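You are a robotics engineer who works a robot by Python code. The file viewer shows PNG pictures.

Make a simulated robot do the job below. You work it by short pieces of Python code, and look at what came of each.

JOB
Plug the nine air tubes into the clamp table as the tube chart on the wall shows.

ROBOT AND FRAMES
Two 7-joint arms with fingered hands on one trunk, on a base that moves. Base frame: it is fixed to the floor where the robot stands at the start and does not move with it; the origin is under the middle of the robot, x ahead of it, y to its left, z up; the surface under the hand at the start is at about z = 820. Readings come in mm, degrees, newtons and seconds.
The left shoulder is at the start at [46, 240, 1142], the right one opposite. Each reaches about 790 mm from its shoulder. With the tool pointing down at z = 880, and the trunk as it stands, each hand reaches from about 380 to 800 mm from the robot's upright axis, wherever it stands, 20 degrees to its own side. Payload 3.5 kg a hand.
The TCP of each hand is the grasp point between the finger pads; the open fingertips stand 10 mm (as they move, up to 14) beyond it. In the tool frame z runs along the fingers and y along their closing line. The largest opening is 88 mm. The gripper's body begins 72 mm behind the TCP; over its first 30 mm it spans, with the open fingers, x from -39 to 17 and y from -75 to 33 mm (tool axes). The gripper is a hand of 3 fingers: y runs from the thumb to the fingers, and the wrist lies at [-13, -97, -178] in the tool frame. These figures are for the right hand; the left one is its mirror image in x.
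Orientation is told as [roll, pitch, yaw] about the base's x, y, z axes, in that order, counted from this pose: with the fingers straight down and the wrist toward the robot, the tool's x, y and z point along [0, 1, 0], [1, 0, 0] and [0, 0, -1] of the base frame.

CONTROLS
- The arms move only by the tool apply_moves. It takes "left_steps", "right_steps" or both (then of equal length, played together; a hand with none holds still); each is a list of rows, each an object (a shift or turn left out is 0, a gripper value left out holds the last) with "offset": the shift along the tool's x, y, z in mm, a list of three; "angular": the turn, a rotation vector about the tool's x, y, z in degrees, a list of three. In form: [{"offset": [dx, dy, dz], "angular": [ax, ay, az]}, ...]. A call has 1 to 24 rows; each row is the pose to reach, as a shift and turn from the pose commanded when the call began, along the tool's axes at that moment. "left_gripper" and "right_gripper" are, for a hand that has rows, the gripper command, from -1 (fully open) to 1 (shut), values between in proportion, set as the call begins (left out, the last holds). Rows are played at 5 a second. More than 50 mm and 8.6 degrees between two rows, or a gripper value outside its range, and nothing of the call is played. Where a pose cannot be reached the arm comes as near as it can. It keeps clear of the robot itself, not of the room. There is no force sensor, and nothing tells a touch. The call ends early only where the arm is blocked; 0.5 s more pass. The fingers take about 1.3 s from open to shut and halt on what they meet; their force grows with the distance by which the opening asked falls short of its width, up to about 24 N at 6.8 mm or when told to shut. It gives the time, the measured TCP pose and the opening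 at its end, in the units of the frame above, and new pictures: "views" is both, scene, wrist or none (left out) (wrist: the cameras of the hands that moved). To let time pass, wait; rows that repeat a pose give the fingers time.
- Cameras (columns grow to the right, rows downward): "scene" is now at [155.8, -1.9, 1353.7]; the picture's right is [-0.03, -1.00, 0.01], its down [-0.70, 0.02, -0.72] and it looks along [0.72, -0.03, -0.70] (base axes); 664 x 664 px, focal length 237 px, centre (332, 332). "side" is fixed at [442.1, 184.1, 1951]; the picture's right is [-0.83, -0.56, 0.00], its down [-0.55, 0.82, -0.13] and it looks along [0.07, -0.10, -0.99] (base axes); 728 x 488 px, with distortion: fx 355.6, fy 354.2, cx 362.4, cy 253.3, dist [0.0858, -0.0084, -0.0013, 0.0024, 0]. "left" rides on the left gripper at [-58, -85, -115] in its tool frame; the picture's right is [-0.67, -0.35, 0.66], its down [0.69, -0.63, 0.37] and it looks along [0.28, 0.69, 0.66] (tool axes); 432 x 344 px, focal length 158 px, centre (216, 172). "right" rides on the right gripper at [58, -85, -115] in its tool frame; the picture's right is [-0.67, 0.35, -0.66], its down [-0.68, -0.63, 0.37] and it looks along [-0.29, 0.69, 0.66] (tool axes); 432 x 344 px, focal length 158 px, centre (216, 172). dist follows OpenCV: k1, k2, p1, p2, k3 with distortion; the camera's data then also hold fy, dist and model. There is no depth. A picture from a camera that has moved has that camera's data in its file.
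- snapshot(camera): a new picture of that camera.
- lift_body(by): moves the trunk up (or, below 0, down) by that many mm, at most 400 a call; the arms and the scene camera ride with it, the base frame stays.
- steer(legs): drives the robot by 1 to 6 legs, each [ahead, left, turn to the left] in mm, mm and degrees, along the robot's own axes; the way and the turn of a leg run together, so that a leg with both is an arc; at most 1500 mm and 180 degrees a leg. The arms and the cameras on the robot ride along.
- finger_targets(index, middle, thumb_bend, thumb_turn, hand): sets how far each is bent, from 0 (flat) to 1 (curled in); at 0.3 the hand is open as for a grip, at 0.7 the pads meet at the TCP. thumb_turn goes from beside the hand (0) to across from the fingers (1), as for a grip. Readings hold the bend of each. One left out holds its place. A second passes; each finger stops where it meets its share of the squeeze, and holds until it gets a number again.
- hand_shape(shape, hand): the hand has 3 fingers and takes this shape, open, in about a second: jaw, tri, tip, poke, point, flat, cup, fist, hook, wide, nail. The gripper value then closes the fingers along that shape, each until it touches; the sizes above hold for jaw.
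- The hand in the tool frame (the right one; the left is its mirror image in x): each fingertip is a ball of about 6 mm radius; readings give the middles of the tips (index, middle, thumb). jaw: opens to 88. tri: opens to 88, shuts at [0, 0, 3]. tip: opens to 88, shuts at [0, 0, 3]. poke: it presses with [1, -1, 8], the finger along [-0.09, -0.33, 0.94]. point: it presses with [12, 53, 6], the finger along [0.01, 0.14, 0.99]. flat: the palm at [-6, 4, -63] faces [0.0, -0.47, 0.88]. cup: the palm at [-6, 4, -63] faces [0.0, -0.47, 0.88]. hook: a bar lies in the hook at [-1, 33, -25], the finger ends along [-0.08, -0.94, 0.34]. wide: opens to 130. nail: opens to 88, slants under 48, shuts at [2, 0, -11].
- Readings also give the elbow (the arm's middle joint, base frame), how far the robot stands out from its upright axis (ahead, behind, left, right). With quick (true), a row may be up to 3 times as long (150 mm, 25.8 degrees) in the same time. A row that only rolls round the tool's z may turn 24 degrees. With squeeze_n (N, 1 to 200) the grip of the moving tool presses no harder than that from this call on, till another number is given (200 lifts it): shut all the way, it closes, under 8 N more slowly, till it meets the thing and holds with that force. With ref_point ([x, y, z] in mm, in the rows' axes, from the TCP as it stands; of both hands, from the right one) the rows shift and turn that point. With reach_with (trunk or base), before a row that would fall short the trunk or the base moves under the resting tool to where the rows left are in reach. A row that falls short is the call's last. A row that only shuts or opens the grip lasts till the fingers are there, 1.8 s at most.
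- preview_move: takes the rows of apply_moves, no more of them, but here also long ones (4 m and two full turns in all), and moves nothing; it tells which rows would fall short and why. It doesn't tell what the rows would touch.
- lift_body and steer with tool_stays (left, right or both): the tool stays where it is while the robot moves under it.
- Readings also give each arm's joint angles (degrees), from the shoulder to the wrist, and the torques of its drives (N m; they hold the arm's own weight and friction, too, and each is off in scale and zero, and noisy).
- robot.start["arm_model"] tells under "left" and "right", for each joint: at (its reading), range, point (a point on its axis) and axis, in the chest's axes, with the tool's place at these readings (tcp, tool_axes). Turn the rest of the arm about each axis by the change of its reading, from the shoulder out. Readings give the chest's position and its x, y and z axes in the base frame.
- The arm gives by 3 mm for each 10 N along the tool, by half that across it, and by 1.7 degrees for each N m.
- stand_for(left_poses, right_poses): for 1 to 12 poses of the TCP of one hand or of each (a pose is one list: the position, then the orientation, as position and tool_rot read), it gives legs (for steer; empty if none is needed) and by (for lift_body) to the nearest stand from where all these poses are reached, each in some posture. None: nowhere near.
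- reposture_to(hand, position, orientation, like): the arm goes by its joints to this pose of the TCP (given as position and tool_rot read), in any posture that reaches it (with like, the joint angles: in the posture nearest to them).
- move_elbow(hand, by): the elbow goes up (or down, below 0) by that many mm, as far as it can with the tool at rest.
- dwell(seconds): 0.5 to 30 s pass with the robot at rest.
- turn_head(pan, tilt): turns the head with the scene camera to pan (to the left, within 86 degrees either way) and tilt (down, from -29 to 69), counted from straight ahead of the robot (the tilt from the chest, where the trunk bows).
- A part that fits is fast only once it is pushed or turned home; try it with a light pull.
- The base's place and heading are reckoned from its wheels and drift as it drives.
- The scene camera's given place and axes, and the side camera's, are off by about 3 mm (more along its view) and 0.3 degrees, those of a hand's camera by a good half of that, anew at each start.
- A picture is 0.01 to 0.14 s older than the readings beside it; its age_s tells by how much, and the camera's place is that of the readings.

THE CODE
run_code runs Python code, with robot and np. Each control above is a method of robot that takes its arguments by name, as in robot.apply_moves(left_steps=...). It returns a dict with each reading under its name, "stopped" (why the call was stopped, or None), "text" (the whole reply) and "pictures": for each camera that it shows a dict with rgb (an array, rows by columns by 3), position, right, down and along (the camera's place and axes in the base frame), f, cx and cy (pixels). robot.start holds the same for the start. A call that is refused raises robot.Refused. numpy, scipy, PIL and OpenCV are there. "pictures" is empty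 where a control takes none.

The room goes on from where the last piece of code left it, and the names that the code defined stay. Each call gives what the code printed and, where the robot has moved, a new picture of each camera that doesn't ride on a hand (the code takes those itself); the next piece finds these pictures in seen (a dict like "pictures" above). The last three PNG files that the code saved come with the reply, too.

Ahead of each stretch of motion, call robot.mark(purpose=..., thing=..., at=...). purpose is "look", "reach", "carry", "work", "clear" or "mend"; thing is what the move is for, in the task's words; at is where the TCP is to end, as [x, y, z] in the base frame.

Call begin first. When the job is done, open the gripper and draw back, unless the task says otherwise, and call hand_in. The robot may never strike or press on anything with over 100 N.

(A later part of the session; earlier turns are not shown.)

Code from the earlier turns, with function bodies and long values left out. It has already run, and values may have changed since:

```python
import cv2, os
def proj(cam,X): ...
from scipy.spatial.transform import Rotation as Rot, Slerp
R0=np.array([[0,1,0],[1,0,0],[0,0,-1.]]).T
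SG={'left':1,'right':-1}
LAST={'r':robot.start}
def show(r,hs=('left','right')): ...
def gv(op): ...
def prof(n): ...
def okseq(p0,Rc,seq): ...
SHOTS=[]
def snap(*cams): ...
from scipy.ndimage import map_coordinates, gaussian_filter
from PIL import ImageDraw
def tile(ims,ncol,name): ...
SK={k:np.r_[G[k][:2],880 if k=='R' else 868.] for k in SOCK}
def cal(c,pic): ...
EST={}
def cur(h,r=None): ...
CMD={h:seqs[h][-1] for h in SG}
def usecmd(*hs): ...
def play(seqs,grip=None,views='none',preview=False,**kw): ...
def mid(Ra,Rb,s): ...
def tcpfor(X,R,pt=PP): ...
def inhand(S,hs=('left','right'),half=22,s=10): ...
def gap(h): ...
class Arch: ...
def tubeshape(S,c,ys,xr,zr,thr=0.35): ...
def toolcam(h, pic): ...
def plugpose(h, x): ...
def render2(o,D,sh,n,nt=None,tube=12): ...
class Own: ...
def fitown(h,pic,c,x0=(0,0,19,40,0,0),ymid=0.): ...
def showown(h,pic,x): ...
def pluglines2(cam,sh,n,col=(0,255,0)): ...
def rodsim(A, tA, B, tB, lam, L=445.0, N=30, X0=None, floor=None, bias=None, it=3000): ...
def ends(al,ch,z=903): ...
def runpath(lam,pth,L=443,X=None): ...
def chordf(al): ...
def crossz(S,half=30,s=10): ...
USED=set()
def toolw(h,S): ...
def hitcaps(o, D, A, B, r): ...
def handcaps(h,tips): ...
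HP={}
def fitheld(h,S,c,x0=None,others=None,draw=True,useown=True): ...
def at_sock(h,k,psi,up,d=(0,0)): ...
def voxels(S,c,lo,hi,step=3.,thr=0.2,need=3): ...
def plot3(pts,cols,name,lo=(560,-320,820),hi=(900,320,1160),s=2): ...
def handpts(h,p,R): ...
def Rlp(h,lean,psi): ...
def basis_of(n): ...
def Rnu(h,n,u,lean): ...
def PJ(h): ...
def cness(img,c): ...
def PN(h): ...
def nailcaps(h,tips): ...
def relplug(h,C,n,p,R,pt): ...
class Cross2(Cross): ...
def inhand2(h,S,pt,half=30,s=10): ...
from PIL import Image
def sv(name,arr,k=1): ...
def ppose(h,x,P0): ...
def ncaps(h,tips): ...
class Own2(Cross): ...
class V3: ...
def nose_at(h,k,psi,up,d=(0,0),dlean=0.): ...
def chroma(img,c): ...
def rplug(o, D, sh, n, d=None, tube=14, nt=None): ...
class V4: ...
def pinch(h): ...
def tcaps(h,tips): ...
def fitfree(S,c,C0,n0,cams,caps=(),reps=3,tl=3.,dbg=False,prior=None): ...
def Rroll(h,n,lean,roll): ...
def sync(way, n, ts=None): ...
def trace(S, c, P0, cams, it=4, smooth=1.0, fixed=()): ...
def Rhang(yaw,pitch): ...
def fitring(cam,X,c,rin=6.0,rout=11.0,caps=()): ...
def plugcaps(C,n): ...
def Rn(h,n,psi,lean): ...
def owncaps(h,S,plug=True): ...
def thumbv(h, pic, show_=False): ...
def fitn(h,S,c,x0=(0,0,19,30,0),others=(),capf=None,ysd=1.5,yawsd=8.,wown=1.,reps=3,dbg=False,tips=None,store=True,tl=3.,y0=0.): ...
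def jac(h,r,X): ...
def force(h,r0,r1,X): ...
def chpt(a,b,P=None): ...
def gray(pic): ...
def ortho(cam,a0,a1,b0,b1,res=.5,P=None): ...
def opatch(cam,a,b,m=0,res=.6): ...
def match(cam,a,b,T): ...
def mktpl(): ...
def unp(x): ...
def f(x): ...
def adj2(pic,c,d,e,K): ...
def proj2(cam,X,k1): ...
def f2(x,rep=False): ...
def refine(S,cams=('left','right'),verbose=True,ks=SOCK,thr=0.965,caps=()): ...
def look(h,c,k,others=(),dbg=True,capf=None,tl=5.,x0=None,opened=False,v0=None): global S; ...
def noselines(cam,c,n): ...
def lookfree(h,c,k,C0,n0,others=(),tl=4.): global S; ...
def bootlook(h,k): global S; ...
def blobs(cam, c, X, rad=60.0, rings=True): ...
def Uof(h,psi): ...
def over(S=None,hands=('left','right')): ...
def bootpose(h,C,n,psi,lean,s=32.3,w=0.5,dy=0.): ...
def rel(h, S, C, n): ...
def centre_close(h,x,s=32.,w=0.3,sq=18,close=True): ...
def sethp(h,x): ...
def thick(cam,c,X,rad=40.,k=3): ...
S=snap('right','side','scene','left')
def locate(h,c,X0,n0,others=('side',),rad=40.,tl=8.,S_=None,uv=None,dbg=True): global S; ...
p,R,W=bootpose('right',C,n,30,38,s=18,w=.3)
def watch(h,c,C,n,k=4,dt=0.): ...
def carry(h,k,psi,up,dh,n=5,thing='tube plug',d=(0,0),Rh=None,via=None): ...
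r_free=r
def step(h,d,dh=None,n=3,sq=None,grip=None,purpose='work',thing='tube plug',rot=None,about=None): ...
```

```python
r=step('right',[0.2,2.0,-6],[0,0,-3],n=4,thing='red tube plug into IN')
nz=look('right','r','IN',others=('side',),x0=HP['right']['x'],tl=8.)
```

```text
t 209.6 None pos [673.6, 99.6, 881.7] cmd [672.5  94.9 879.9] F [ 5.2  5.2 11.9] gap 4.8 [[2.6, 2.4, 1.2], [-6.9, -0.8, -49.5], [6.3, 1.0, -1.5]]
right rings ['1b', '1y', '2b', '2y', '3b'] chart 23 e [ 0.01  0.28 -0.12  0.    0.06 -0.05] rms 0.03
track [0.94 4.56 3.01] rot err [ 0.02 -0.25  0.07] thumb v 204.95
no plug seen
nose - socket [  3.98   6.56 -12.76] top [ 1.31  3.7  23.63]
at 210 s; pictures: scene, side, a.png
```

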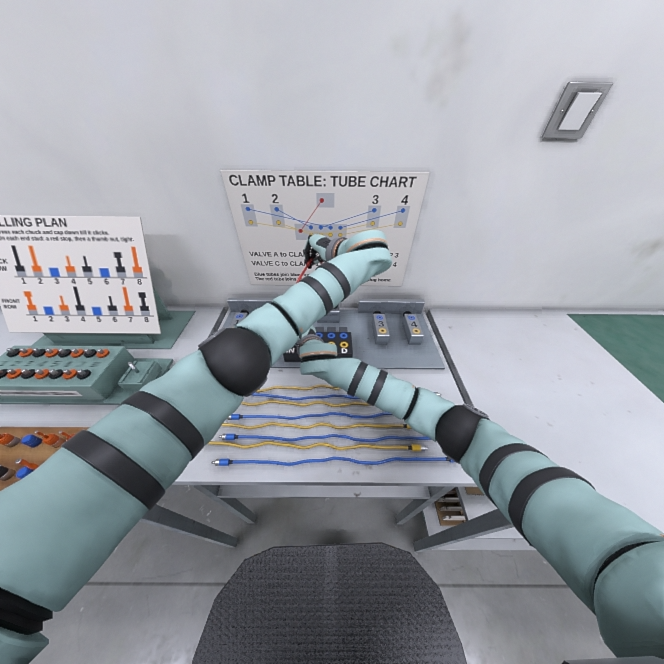

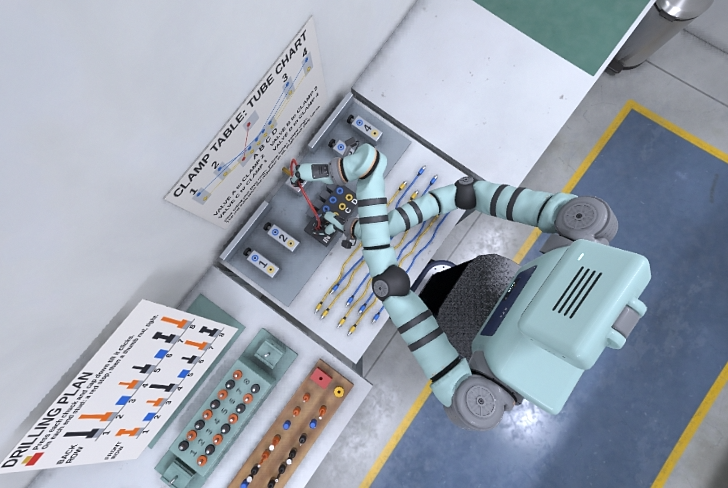

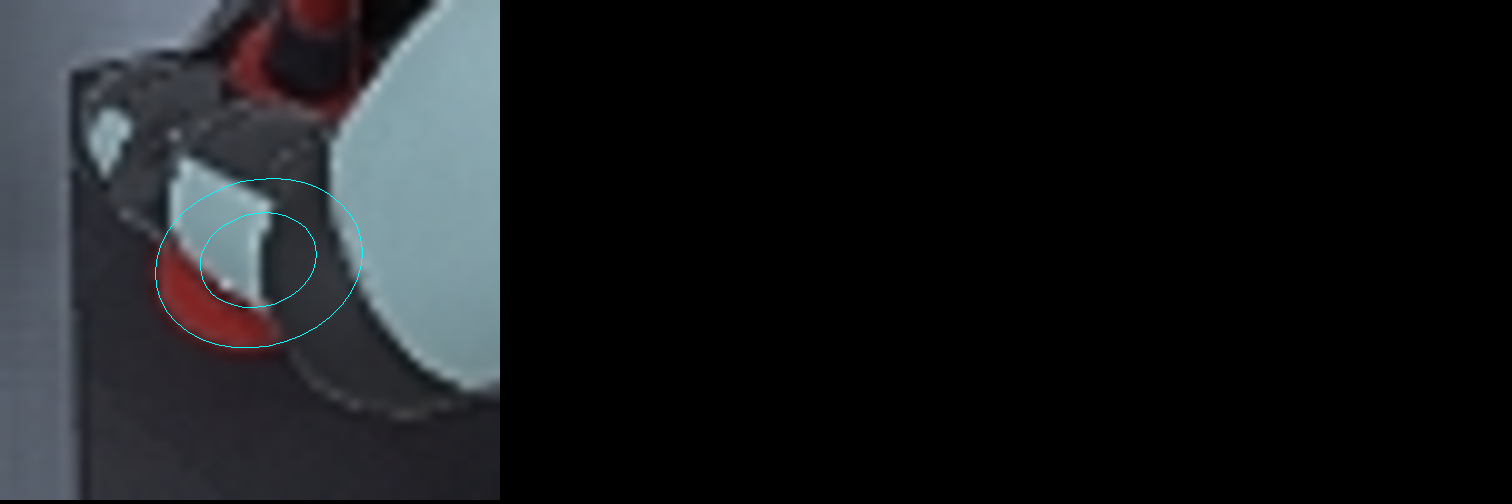

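```python
usecmd('right','left');p0,R0_=cur('right');Rg=Rlp('right',48,30);pg=tcpfor(SK['IN']+[0,0,38.5]-1.0*Uof('right',30),Rg)
sq={'right':[(p0+[0,0,3],R0_),(p0+[0,-1,5],R0_)]+[(p0+[0,-1,5]+(pg-p0-[0,-1,5])*t,mid(R0_,Rg,t)) for t in prof(4)]}
robot.mark(purpose='mend',thing='red tube plug in IN',at=[float(v) for v in pg])
r=play(sq,grip={'right':gv(24)});show(r,['right']);r_free=r
```

```text
t 211.3 stopped None chest [63.9, 0.6, 1144.3]
right [671.8, 91.6, 907.7] [42.3, -0.1, -30.1] open 25.2 tips [[0.1, 18.1, 3.2], [-8.3, -2.9, -40.0], [0.0, -19.4, 3.0]] elb [371.4, -215.4, 988.5] q [65.1, 10.5, -48.6, 77.3, 30.8, -82.2, 135.3]
at 212 s; pictures: scene, side
```

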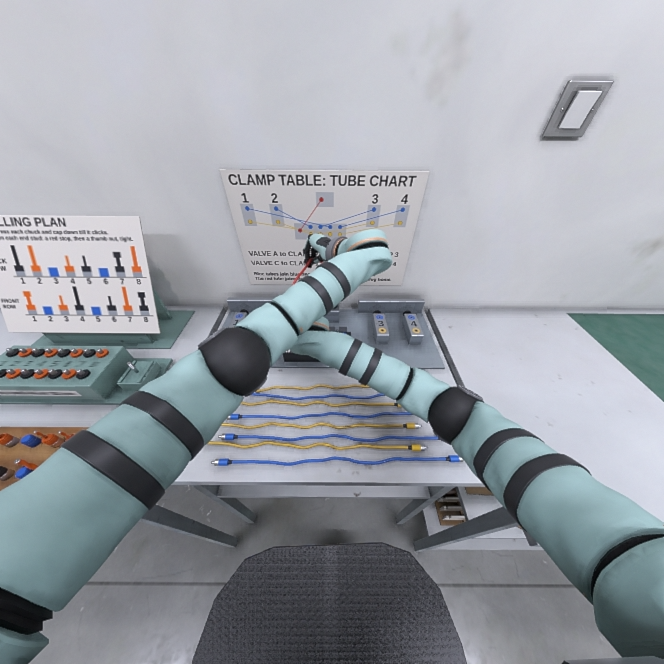

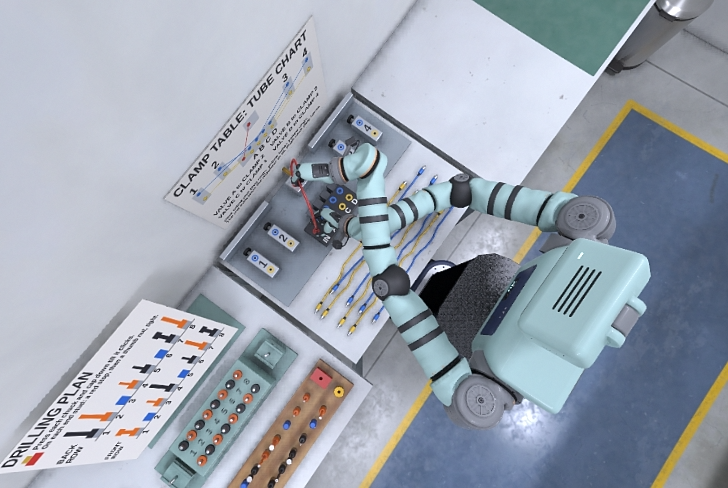

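```python
C,n=lookfree('right','r','IN',SK['IN']+[0,-1,22.5],np.array([0,.05,-1.]),others=('side',),tl=8.);x=rel('right',S,C,n)
```

```text
right rings ['1b', '1y', '2b', '2y', '3b', '4b', 'Ay', 'By'] chart 27 e [ 1.03  0.58 -0.08  0.05 -0.01 -0.12] rms 0.04
centre [672.71  92.53 889.07] dir [ 0.05  0.12 -0.99] nose [674.18  95.82 861.71] sd [0.22 0.08 0.3  0.26 0.52] rms 0.071 ['right', 'side']
nose-socket [ 0.61  1.53 -7.04] top [-1.35 -2.84 29.25] pinch [-0.17  0.08 37.7 ] track [ 0.32  0.94 -0.81] thumb v 218.6
w,y,s,lean,yaw [-4.2  0.6 34.3 55.3 -0.8]
at 214 s; pictures: a.png
```

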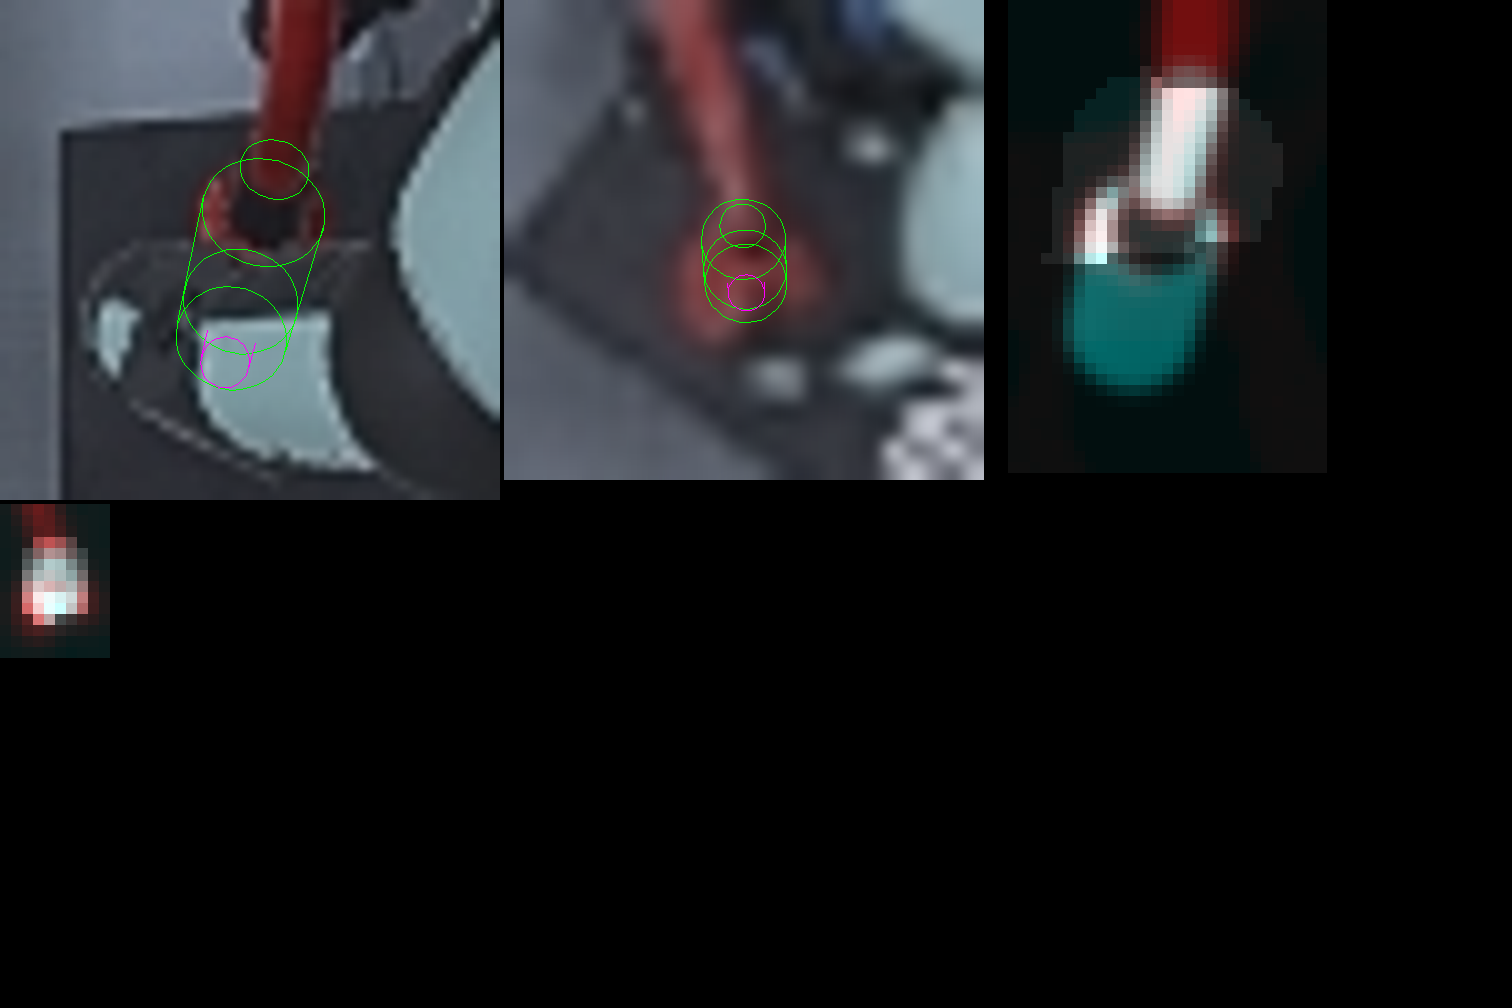

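```python
robot.mark(purpose='reach',thing='red tube plug in IN',at=[float(v) for v in CMD['right'][0]])
r=centre_close('right',x,s=33.,w=0.8,sq=10);show(r,['right']);print(gap('right'))
```

```text
t 215.1 stopped None chest [63.6, 0.6, 1144.3]
right [668.4, 88.0, 905.7] [42.3, -0.1, -30.1] open 0.1 tips [[1.0, 6.3, 3.9], [-8.3, -2.9, -40.0], [0.1, -10.1, 2.8]] elb [370.8, -223.1, 984.0] q [64.4, 11.1, -48.5, 78.4, 30.7, -82.5, 135.3]
16.5
at 215 s; pictures: scene, side
```

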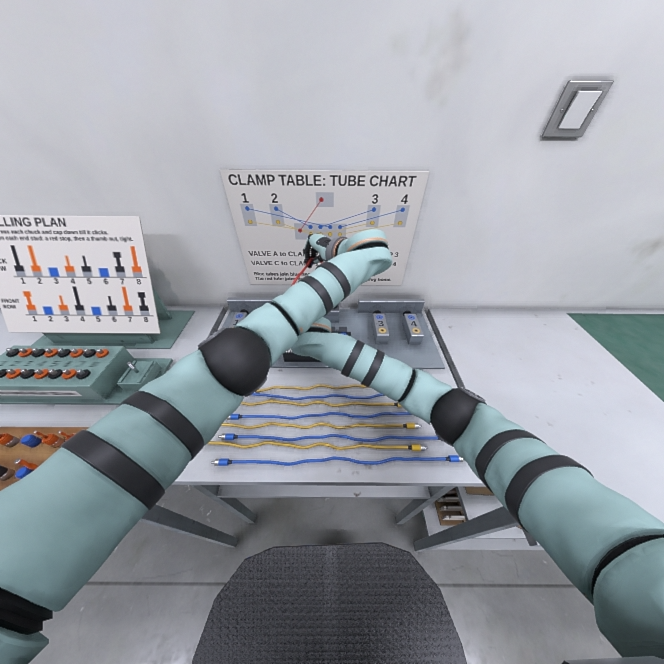

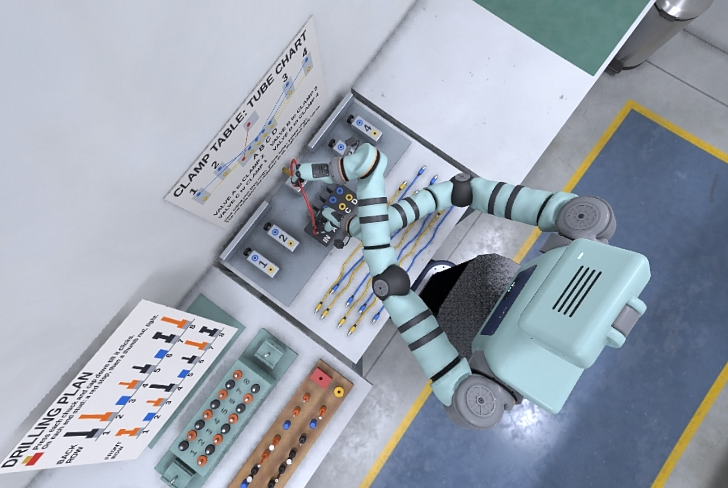

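```python
tile([bootlook('right','IN')],1,'a.png');print(robot.snapshot(camera='right').keys())
```

```text
pinch [-2.4 -3.9 36.3] thumb v 209.8 F [2.  1.1 0.2] gap 16.5
dict_keys(['stopped', 'text', 'taken', 'pictures'])
at 215 s; pictures: a.png
```

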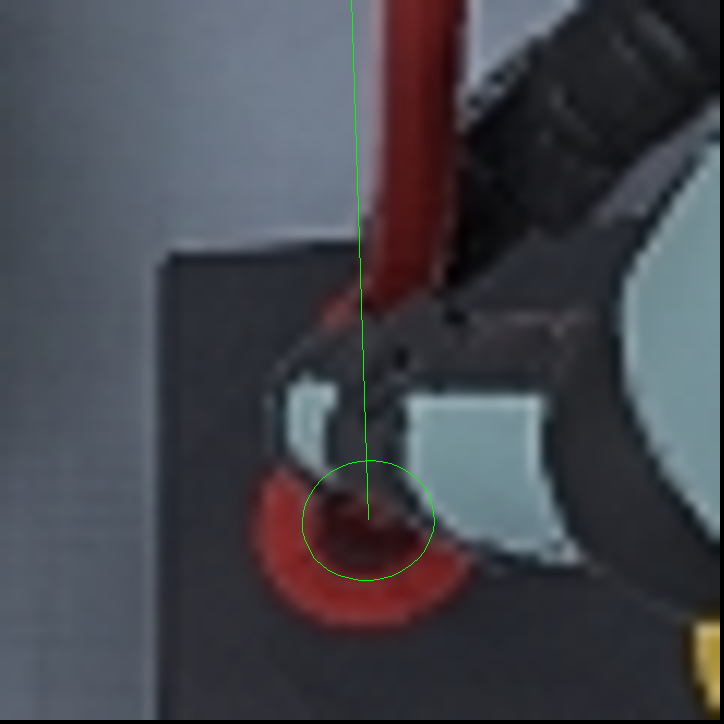

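```python
def push(h,dxy,dz,dh=(0,0,0),n=5,sq=None,thing='tube plug',first=2.):
    o='left' if h=='right' else 'right';usecmd(h,o);p0,R0_=cur(h);pL,RL=cur(o);d=np.array([dxy[0],dxy[1],0.]);dh=np.array(dh,float)
    seq={h:[(p0+.7*d+[0,0,-first/2],R0_),(p0+d+[0,0,-first],R0_)]+[(p0+d+[0,0,-first-(dz-first)*t],R0_) for t in prof(n)]}
    seq[o]=[(pL+dh*t,RL) for t in [.6,1]+[1]*n]
    robot.mark(purpose='work',thing=thing,at=[float(v) for v in seq[h][-1][0]])
    r=play(seq,**({} if sq is None else dict(squeeze_n=sq)))
    print('t',r['time_s'],r['stopped'],'pos',r[h+'_position'],'cmd',CMD[h][0].round(1),'F',force(h,r_free,r,np.array(r[h+'_position']))[0].round(1),'gap',gap(h),r[h+'_fingertips']);return r
r=push('right',(1.9,3.0),13,(-4,7,-4),sq=12,thing='red tube plug into IN')
tile([bootlook('right','IN')],1,'a.png')
```

```text
t 217.6 None pos [670.8, 91.2, 899.6] cmd [672.   90.3 894.6] F [ 1.3  0.5 12.8] gap 15.9 [[2.8, 6.4, 4.4], [-7.1, -1.6, -48.6], [1.4, -9.4, 2.8]]
pinch [-1.  -1.4 29.1] thumb v 207.8 F [ 0.9  0.2 12.8] gap 15.9
at 218 s; pictures: scene, side, a.png
```

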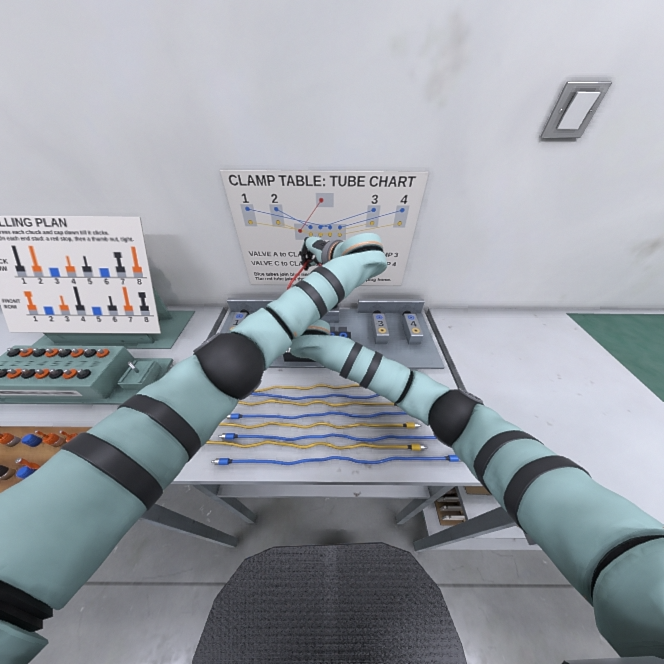

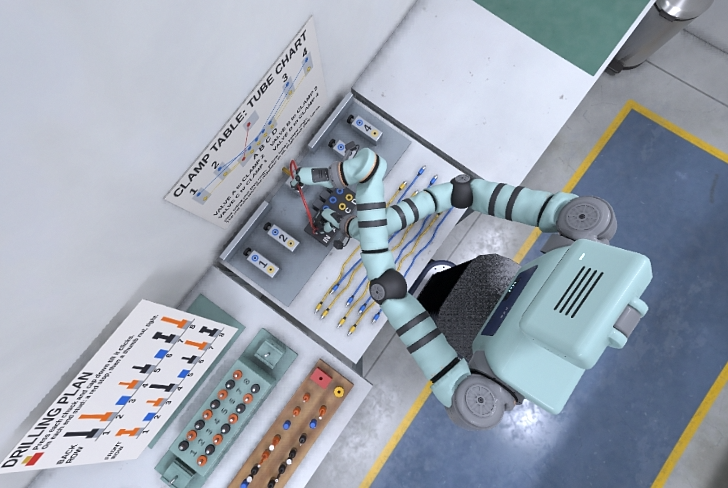

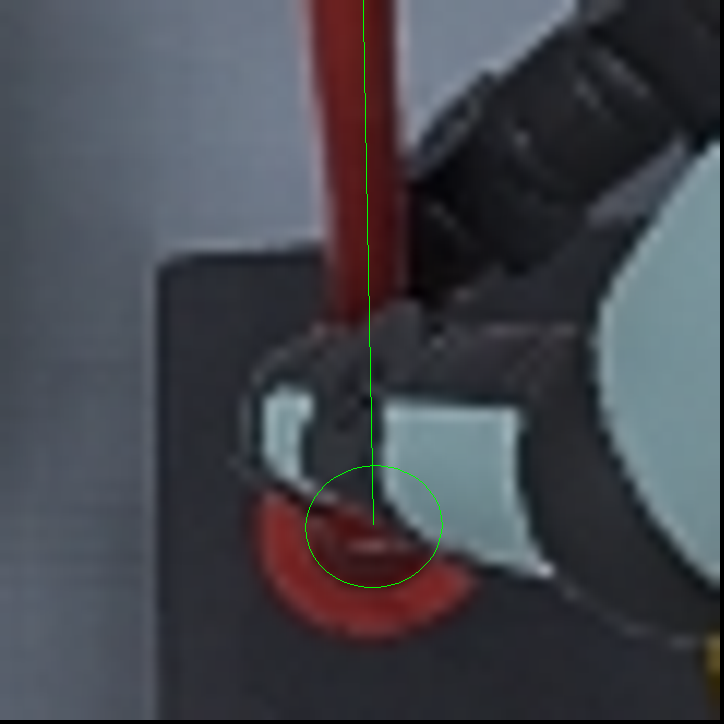

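```python
r=step('right',[0.2,0.2,-3.5],n=2,thing='red tube plug into IN');i1=bootlook('right','IN')
r=step('right',[-.3,-.3,15.5],n=4,thing='light pull on the red plug in IN');i2=bootlook('right','IN');tile([i1,i2],2,'a.png')
```

```text
t 218.2 None pos [670.6, 90.8, 897.8] cmd [672.2  90.5 891.1] F [ 1.   0.3 19.1] gap 15.5 [[2.8, 6.4, 4.4], [-7.1, -1.6, -48.6], [3.3, -9.0, 2.5]]
pinch [-1.  -1.4 27.9] thumb v 207.0 F [ 0.3 -0.3 19.1] gap 15.5
t 219.5 None pos [672.4, 91.0, 902.7] cmd [671.9  90.2 906.6] F [ 0.3  1.  -8. ] gap 13.5 [[2.0, 4.9, 3.8], [-7.1, -1.6, -48.6], [-1.2, -8.1, 2.5]]
pinch [-0.2 -0.8 33. ] thumb v 208.6 F [ 0.6  1.2 -8. ] gap 13.5
at 219 s; pictures: scene, side, a.png
```

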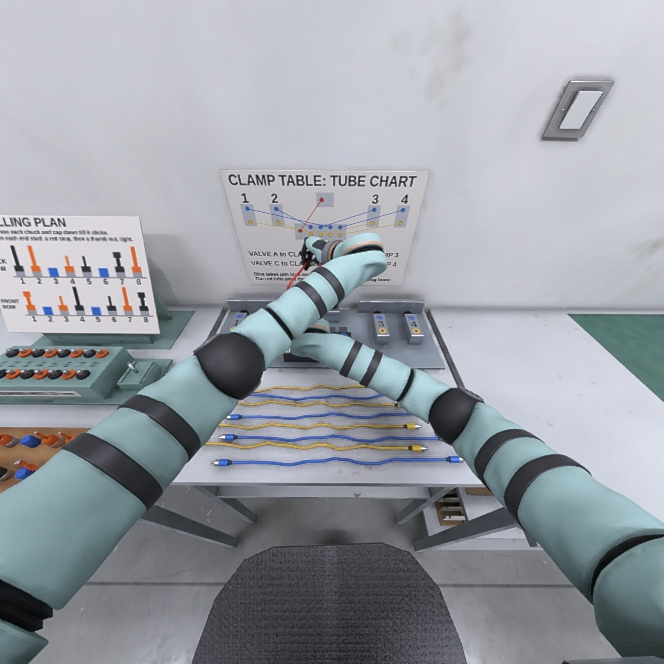

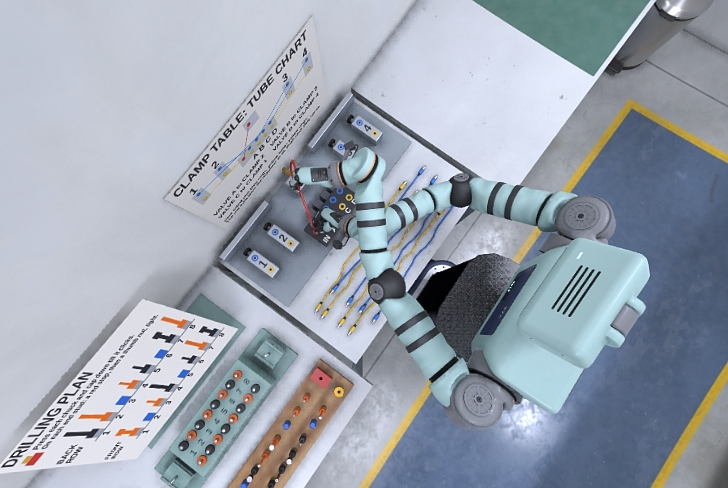

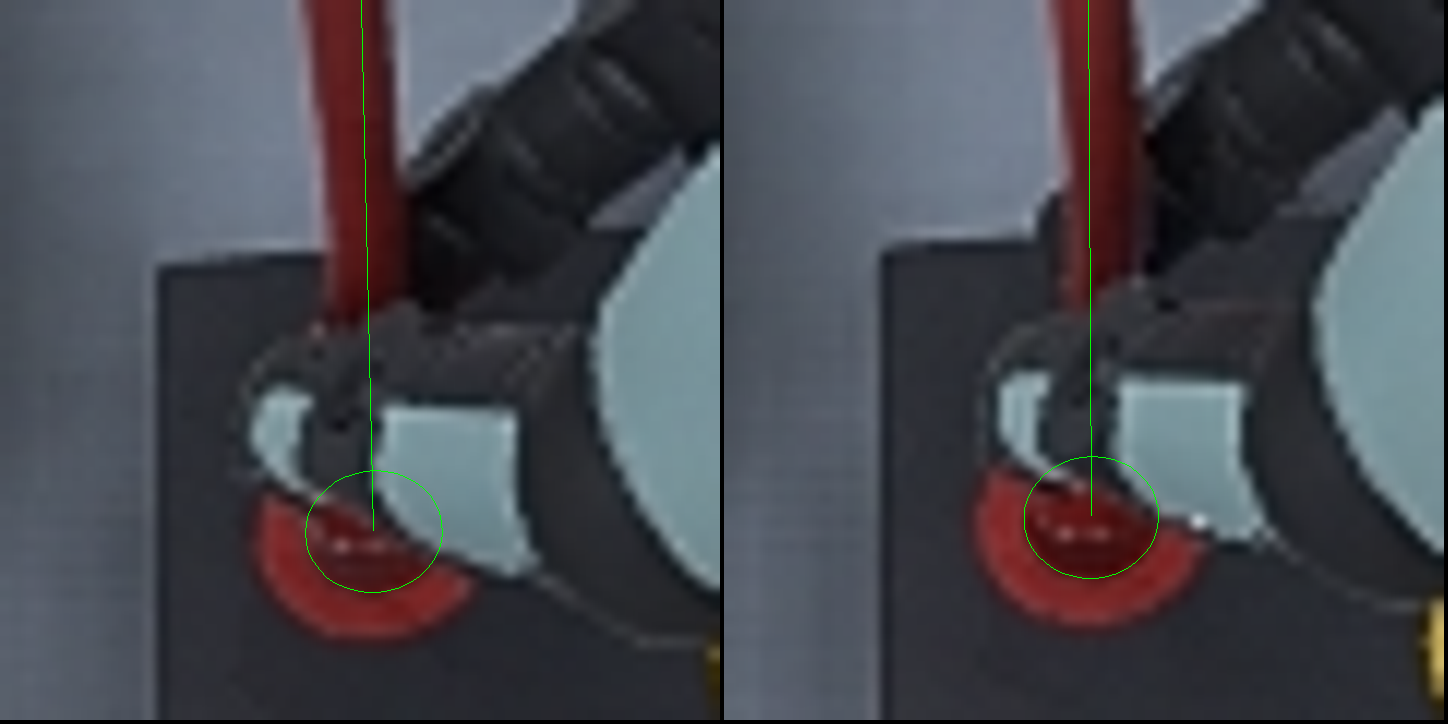

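```python
USED.add('IN');usecmd('left','right')
def rpyof(R): return [float(v) for v in Rot.from_matrix(R@R0.T).as_euler('xyz',degrees=True)]
print(rpyof(CMD['right'][1]),LAST['r']['right_tool_rot'])
def sf(h,poses):
    r_=robot.stand_for(**{h+'_poses':[[float(v) for v in p]+rpyof(R) for p,R in poses]});return {k:v for k,v in r_.items() if k in('legs','by')} or r_['text'][:200]
for h in('right','left'):
  for X in([366,-26,815],[412,-26,815],[465,-26,815],[400,47,815]):
    print(h,X,[(yw,sf(h,[(X,Rhang(yw,0))])) for yw in(0,-SG[h]*15)])
```

```text
[42.000000000000014, 0.0, -29.999999999999986] [42.0, 0.1, -30.1]
right [366, -26, 815] [(0, {'legs': [], 'by': 0.0}), (15, {'legs': [], 'by': 0.0})]
right [412, -26, 815] [(0, {'legs': [], 'by': 0.0}), (15, {'legs': [], 'by': 0.0})]
right [465, -26, 815] [(0, {'legs': [], 'by': 0.0}), (15, {'legs': [], 'by': 0.0})]
right [400, 47, 815] [(0, {'legs': [], 'by': 0.0}), (15, {'legs': [], 'by': 0.0})]
left [366, -26, 815] [(0, {'legs': [], 'by': 0.0}), (-15, {'legs': [], 'by': 0.0})]
left [412, -26, 815] [(0, {'legs': [], 'by': 0.0}), (-15, {'legs': [], 'by': 0.0})]
left [465, -26, 815] [(0, {'legs': [], 'by': 0.0}), (-15, {'legs': [], 'by': 0.0})]
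left [400, 47, 815] [(0, {'legs': [], 'by': 0.0}), (-15, {'legs': [], 'by': 0.0})]
at 219 s; pictures: scene, side
```

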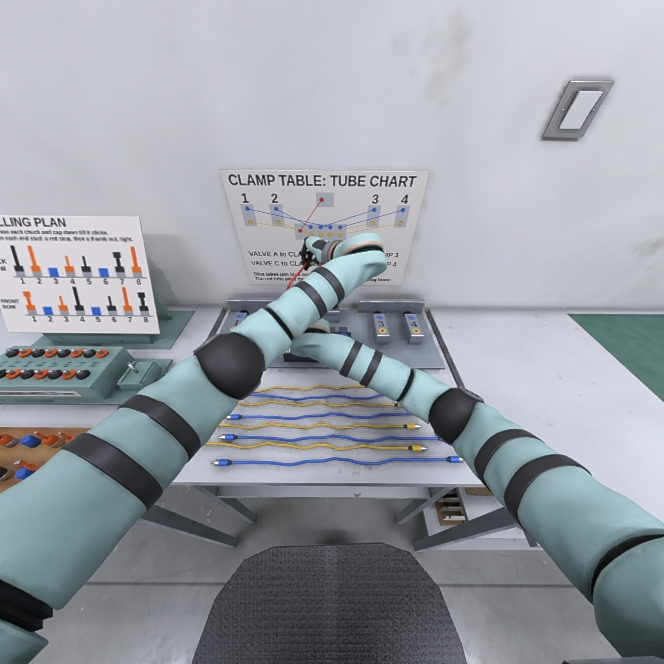

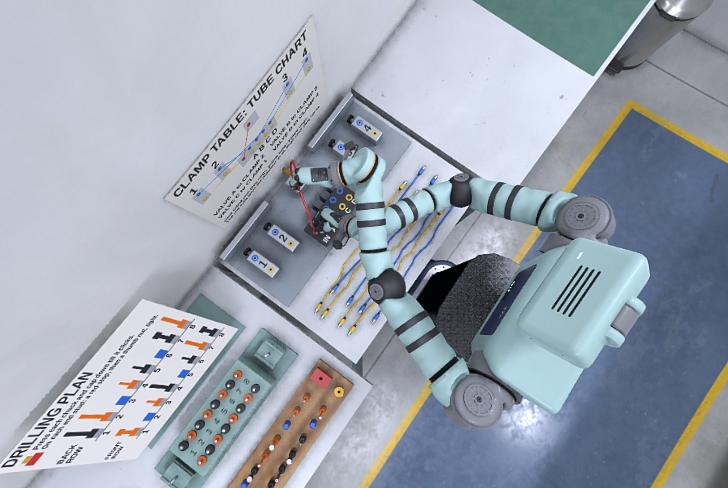

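```python
S=snap('scene','side');refine(S,['scene'])
def ortho(cam,x0=330,x1=620,y0=-330,y1=350,z=823.5,s=2.):
    xs=np.arange(x1,x0,-1/s);ys=np.arange(y1,y0,-1/s);Y,X=np.meshgrid(ys,xs)
    uv=proj(cam,np.c_[X.ravel(),Y.ravel(),np.full(X.size,z)]).reshape(X.shape+(2,)).astype(np.float32)-.5
    I=Image.fromarray(cv2.remap(np.asarray(cam['rgb']).astype(np.uint8),uv[...,0],uv[...,1],cv2.INTER_CUBIC));d=ImageDraw.Draw(I)
    for x in range(int(np.ceil(x0/50)*50),int(x1)+1,50): d.line([(0,(x1-x)*s),(12,(x1-x)*s)],fill=(255,0,0));d.text((14,(x1-x)*s-5),str(x),fill=(255,0,0))
    for y in range(int(np.ceil(y0/50)*50),int(y1)+1,50): d.line([((y1-y)*s,0),((y1-y)*s,12)],fill=(255,0,0));d.text(((y1-y)*s-8,14),str(y),fill=(255,0,0))
    return np.array(I)
def xs_at(cam,c,y,x0=340,x1=600,z=823.5):
    xs=np.arange(x0,x1,.25);uv=proj(cam,np.c_[xs,np.full(len(xs),y),np.full(len(xs),z)])-.5
    v=map_coordinates(chroma(np.asarray(cam['rgb']),c).astype(float),[uv[:,1],uv[:,0]],order=1,cval=0);out=[]
    m=v>max(22,.35*v.max());i=0
    while i<len(xs):
        if m[i]:
            j=i
            while j<len(xs) and m[j]: j+=1
            w=v[i:j]-.5*v[i:j].max();w=np.clip(w,0,None);out.append(round(float(w@xs[i:j]/w.sum()),1));i=j
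        else: i+=1
    return out
cam=cal('scene',S['scene']);tile([ortho(cam)],1,'a.png')
for y in range(-70,90,15): print(y,'b',xs_at(cam,'b',y),'y',xs_at(cam,'y',y))
```

```text
scene rings ['1b', '3b', '3y', '4b', '4y'] chart 0 e [-0.74  0.08  0.37 -0.03 -0.01  0.03] rms 0.07
-70 b [362.7, 407.9, 461.0, 511.3] y [395.3, 440.5, 496.0, 545.2]
-55 b [365.9, 411.5, 464.0, 514.2] y [392.8, 437.6, 493.8, 542.9]
-40 b [369.7, 415.6, 468.0, 517.0] y [391.7, 436.7, 492.2, 541.3]
-25 b [371.6, 417.3, 469.7, 518.6] y [391.4, 436.1, 491.0, 540.0]
-10 b [371.8, 418.5, 470.2, 518.0] y [396.6, 441.3, 493.2, 544.0]
5 b [369.1, 416.4, 468.2, 515.4] y [400.4, 444.9, 498.7, 547.2]
20 b [368.8, 415.8, 467.2, 515.0] y [400.8, 444.7, 500.8, 547.6]
35 b [368.4, 416.1, 466.7, 514.6] y [397.1, 440.6, 498.9, 543.2]
50 b [367.2, 415.4, 465.8, 513.7] y [394.9, 438.9, 495.1, 539.7]
65 b [364.6, 413.1, 463.2, 512.0] y [397.8, 441.3, 495.6, 540.9]
80 b [363.7, 412.1, 461.6, 512.3] y [400.8, 444.1, 499.1, 543.2]
at 219 s; pictures: a.png
```

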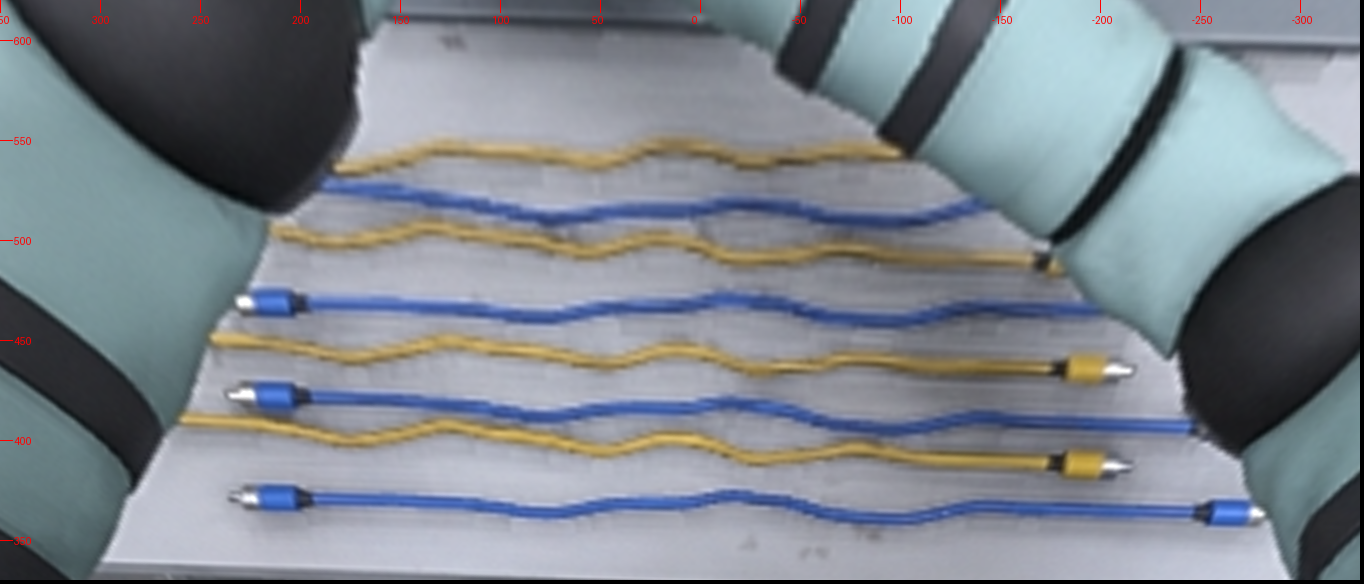

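```python
seen_=set()
for s_ in SHOTS:
    rr=s_['r']
    for h in SG:
        if rr.get(h+'_shape')=='nail' and (rr['time_s'],h) not in seen_:
            seen_.add((rr['time_s'],h));p_,R_=cur(h,rr);t=np.array(rr[h+'_fingertips'])
            if p_[2]<870: print(rr['time_s'],h,p_,np.round(rr[h+'_tool_rot']),'op',rr[h+'_opening'],'idx',t[0],'mid',t[1],'th',t[2],'z',(p_+t@R_.T)[:,2].round(1))
```

```text
87.8 right [525.4 -21.5 847.4] [22. -3.  3.] op 20.7 idx [  2.2  16.1 -11.5] mid [ -7.1  -2.9 -40.4] th [  0.6 -17.6 -12.4] z [859.6 882.2 858.3]
90.5 right [525.7  -4.9 829.7] [21. -2.  2.] op 7.1 idx [ 2.9  7.9 -9.5] mid [ -6.9  -3.2 -46. ] th [  2.6 -11.3 -11.7] z [839.8 870.  841.2]
93.7 right [527.4  -8.  831.3] [21. -2.  2.] op 7.8 idx [ 3.   8.4 -9.3] mid [ -7.1  -3.3 -46.4] th [  2.  -12.9 -11.7] z [841.3 871.9 842.6]
94.8 right [526.4  -4.1 849.9] [21. -2.  2.] op 6.1 idx [ 3.   8.4 -9.3] mid [ -7.   -1.5 -48.9] th [  1.6 -11.5 -11.9] z [859.9 892.9 861.3]
at 219 s; pictures: none, as the robot has not moved
```

```python
usecmd('left','right');pR,RR=cur('right');pL,RL=cur('left');U=Uof('right',30)
Rp=Rhang(0,0);pp=np.array([369,8,868.])
Rwl=Rlp('left',40,80);pwl=np.array([520,285,1000.])
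way={'right':[(pR-38*U+[0,0,16],RR),(np.array([560,20,930.]),mid(RR,Rp,.35)),(np.array([430,5,905.]),mid(RR,Rp,.85)),(pp,Rp)],
     'left':[(pL-48*RL[:,2]+[0,0,5],RL),(np.array([650,120,1125.]),mid(RL,Rwl,.3)),(np.array([560,240,1060.]),mid(RL,Rwl,.75)),(pwl,Rwl)]}
sq=sync(way,17,[0,.17,.47,.78,1])
sq={'right':[(pR+[0,0,-3],RR)]*2+sq['right'],'left':[(pL,RL)]*2+sq['left']}
print(all(okseq(*cur(h),sq[h]) for h in sq),play(sq,preview=True)['text'])
```

```text
True every row is in reach
left fingertips at the last pose, as now bent (base frame): [[527.0, 287.0, 1002.0], [514.0, 281.0, 993.0], [522.0, 285.0, 999.0]]
right fingertips at the last pose, as now bent (base frame): [[373.0, 11.0, 862.0], [366.0, 2.0, 915.0], [359.0, 8.0, 863.0]]
at 219 s; pictures: scene, side
```

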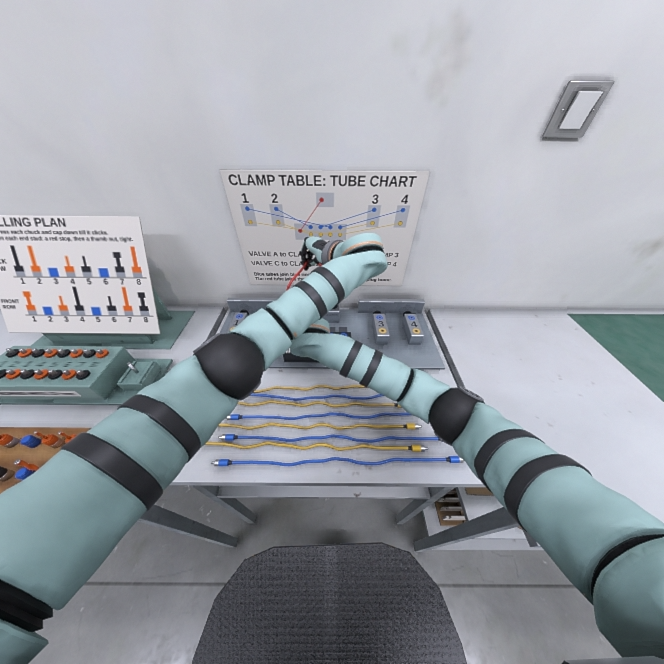

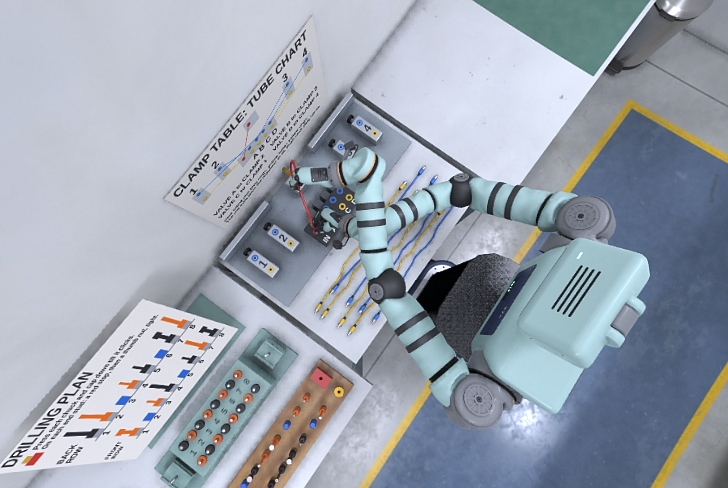

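```python
robot.mark(purpose='clear',thing='red tube',at=[float(v) for v in pp])
r=play(sq,grip={'right':gv(26),'left':gv(40)},squeeze_n=200);show(r)
robot.mark(purpose='reach',thing='blue tube',at=[369.,8.,815.])
r=robot.hand_shape(shape='nail',hand='right');LAST['r']=r;EST.clear();show(r,['right'])
```

```text
t 224.3 stopped None chest [61.7, 1.4, 1143.2]
left [519.7, 286.8, 1000.3] [-49.8, 0.0, 80.1] open 39.0 tips [[-5.2, 25.6, 3.1], [9.2, 26.6, 3.4], [0.4, -27.2, 2.6]] elb [223.7, 267.7, 861.6] q [25.2, 7.8, -1.4, 140.2, 19.8, -134.6, 135.7]
right [369.0, 9.5, 866.6] [0.3, -0.1, 0.0] open 24.3 tips [[0.7, 18.9, 3.7], [-7.5, -3.4, -40.2], [-0.1, -19.8, 3.2]] elb [404.7, -258.3, 1042.1] q [76.3, 23.2, -83.7, 131.2, 90.5, -144.5, 173.1]
t 225.2 stopped None chest [61.6, 1.4, 1143.2]
right [368.9, 9.5, 866.6] [0.3, -0.1, 0.0] open 78.7 tips [[0.3, 49.2, 2.6], [-7.8, -3.0, -40.4], [0.5, -50.7, 1.0]] elb [404.7, -258.3, 1042.1] q [76.3, 23.2, -83.7, 131.2, 90.5, -144.5, 173.1]
at 225 s; pictures: scene, side
```

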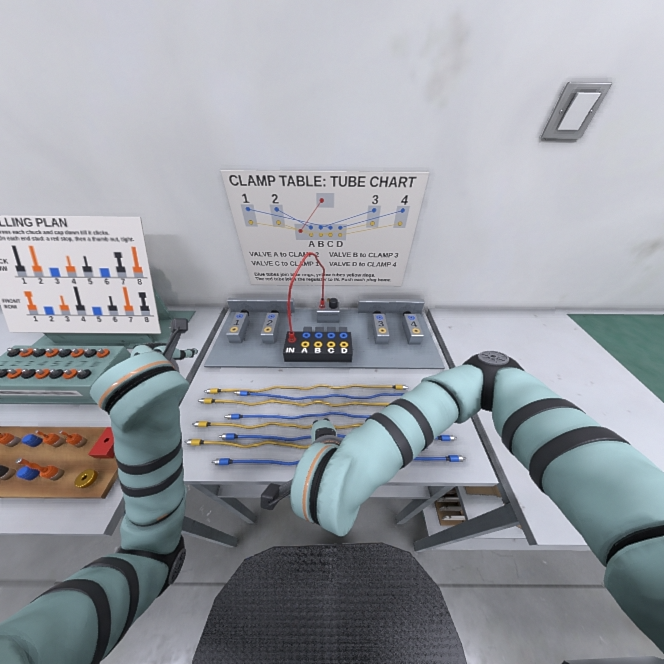

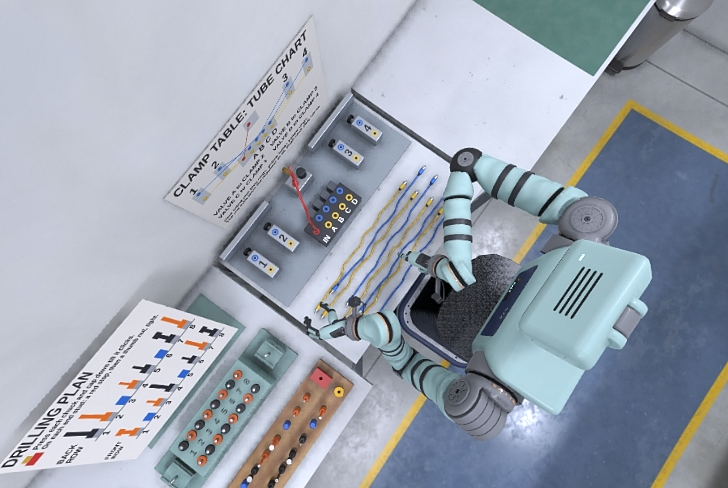

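```python
S=over()
```

```text
at 225 s; pictures: b.png
```

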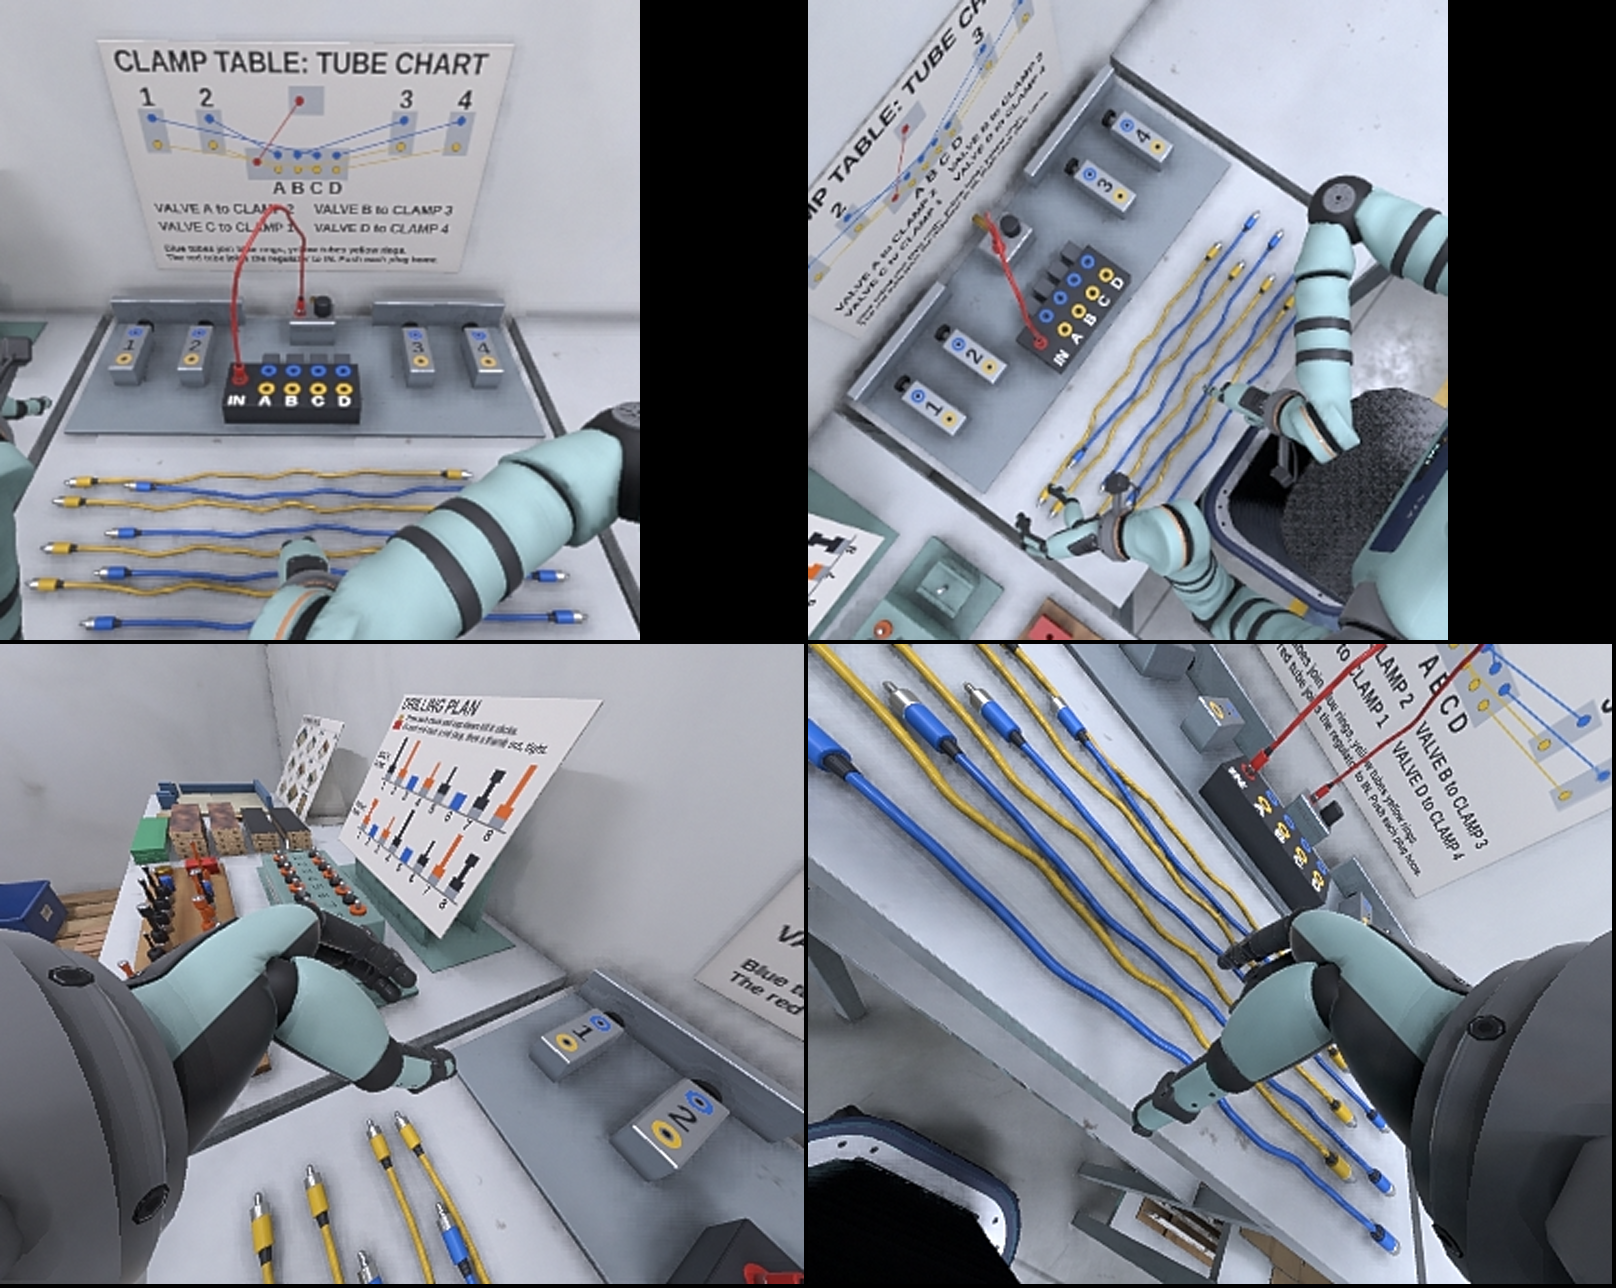

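```python
refine(S,['right']);cam=cal('right',S['right']);print(toolw('right',S)[0],CMD['right'][0])
for y in (0,8,16,30): print(y,xs_at(cam,'b',y,350,430),xs_at(cam,'y',y,350,430),xs_at(cal('side',S['side']),'b',y,350,430))
usecmd('right');p0,Rp=cur('right');X=np.array([368.8,9,831.5]);p=X-Rp@PN('right')
robot.mark(purpose='reach',thing='blue tube',at=[float(v) for v in p])
r=play({'right':[(p0+(p-p0)*t,Rp) for t in (.05,.15,.3,.55,.8,1)]},grip={'right':gv(16)});show(r,['right']);r_free=r
```

```text
Traceback (most recent call last):
  File "code188", line 1, in <module>
    refine(S,['right']);cam=cal('right',S['right']);print(toolw('right',S)[0],CMD['right'][0])
    ~~~~~~^^^^^^^^^^^^^
  File "code126", line 13, in refine
    m=match(cam,*PATCH[j],T)
  File "code123", line 10, in match
    I=cv2.GaussianBlur(I,(0,0),2.);M=cv2.matchTemplate(I,T,cv2.TM_CCOEFF_NORMED);j,i=np.unravel_index(M.argmax(),M.shape)
                                     ~~~~~~~~~~~~~~~~~^^^^^^^^^^^^^^^^^^^^^^^^^^
cv2.error: OpenCV(4.12.0) /io/opencv/modules/imgproc/src/templmatch.cpp:1168: error: (-215:Assertion failed) (depth == CV_8U || depth == CV_32F) && type == _templ.type() && _img.dims() <= 2 in function 'matchTemplate'
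at 225 s; pictures: none, as the robot has not moved
```

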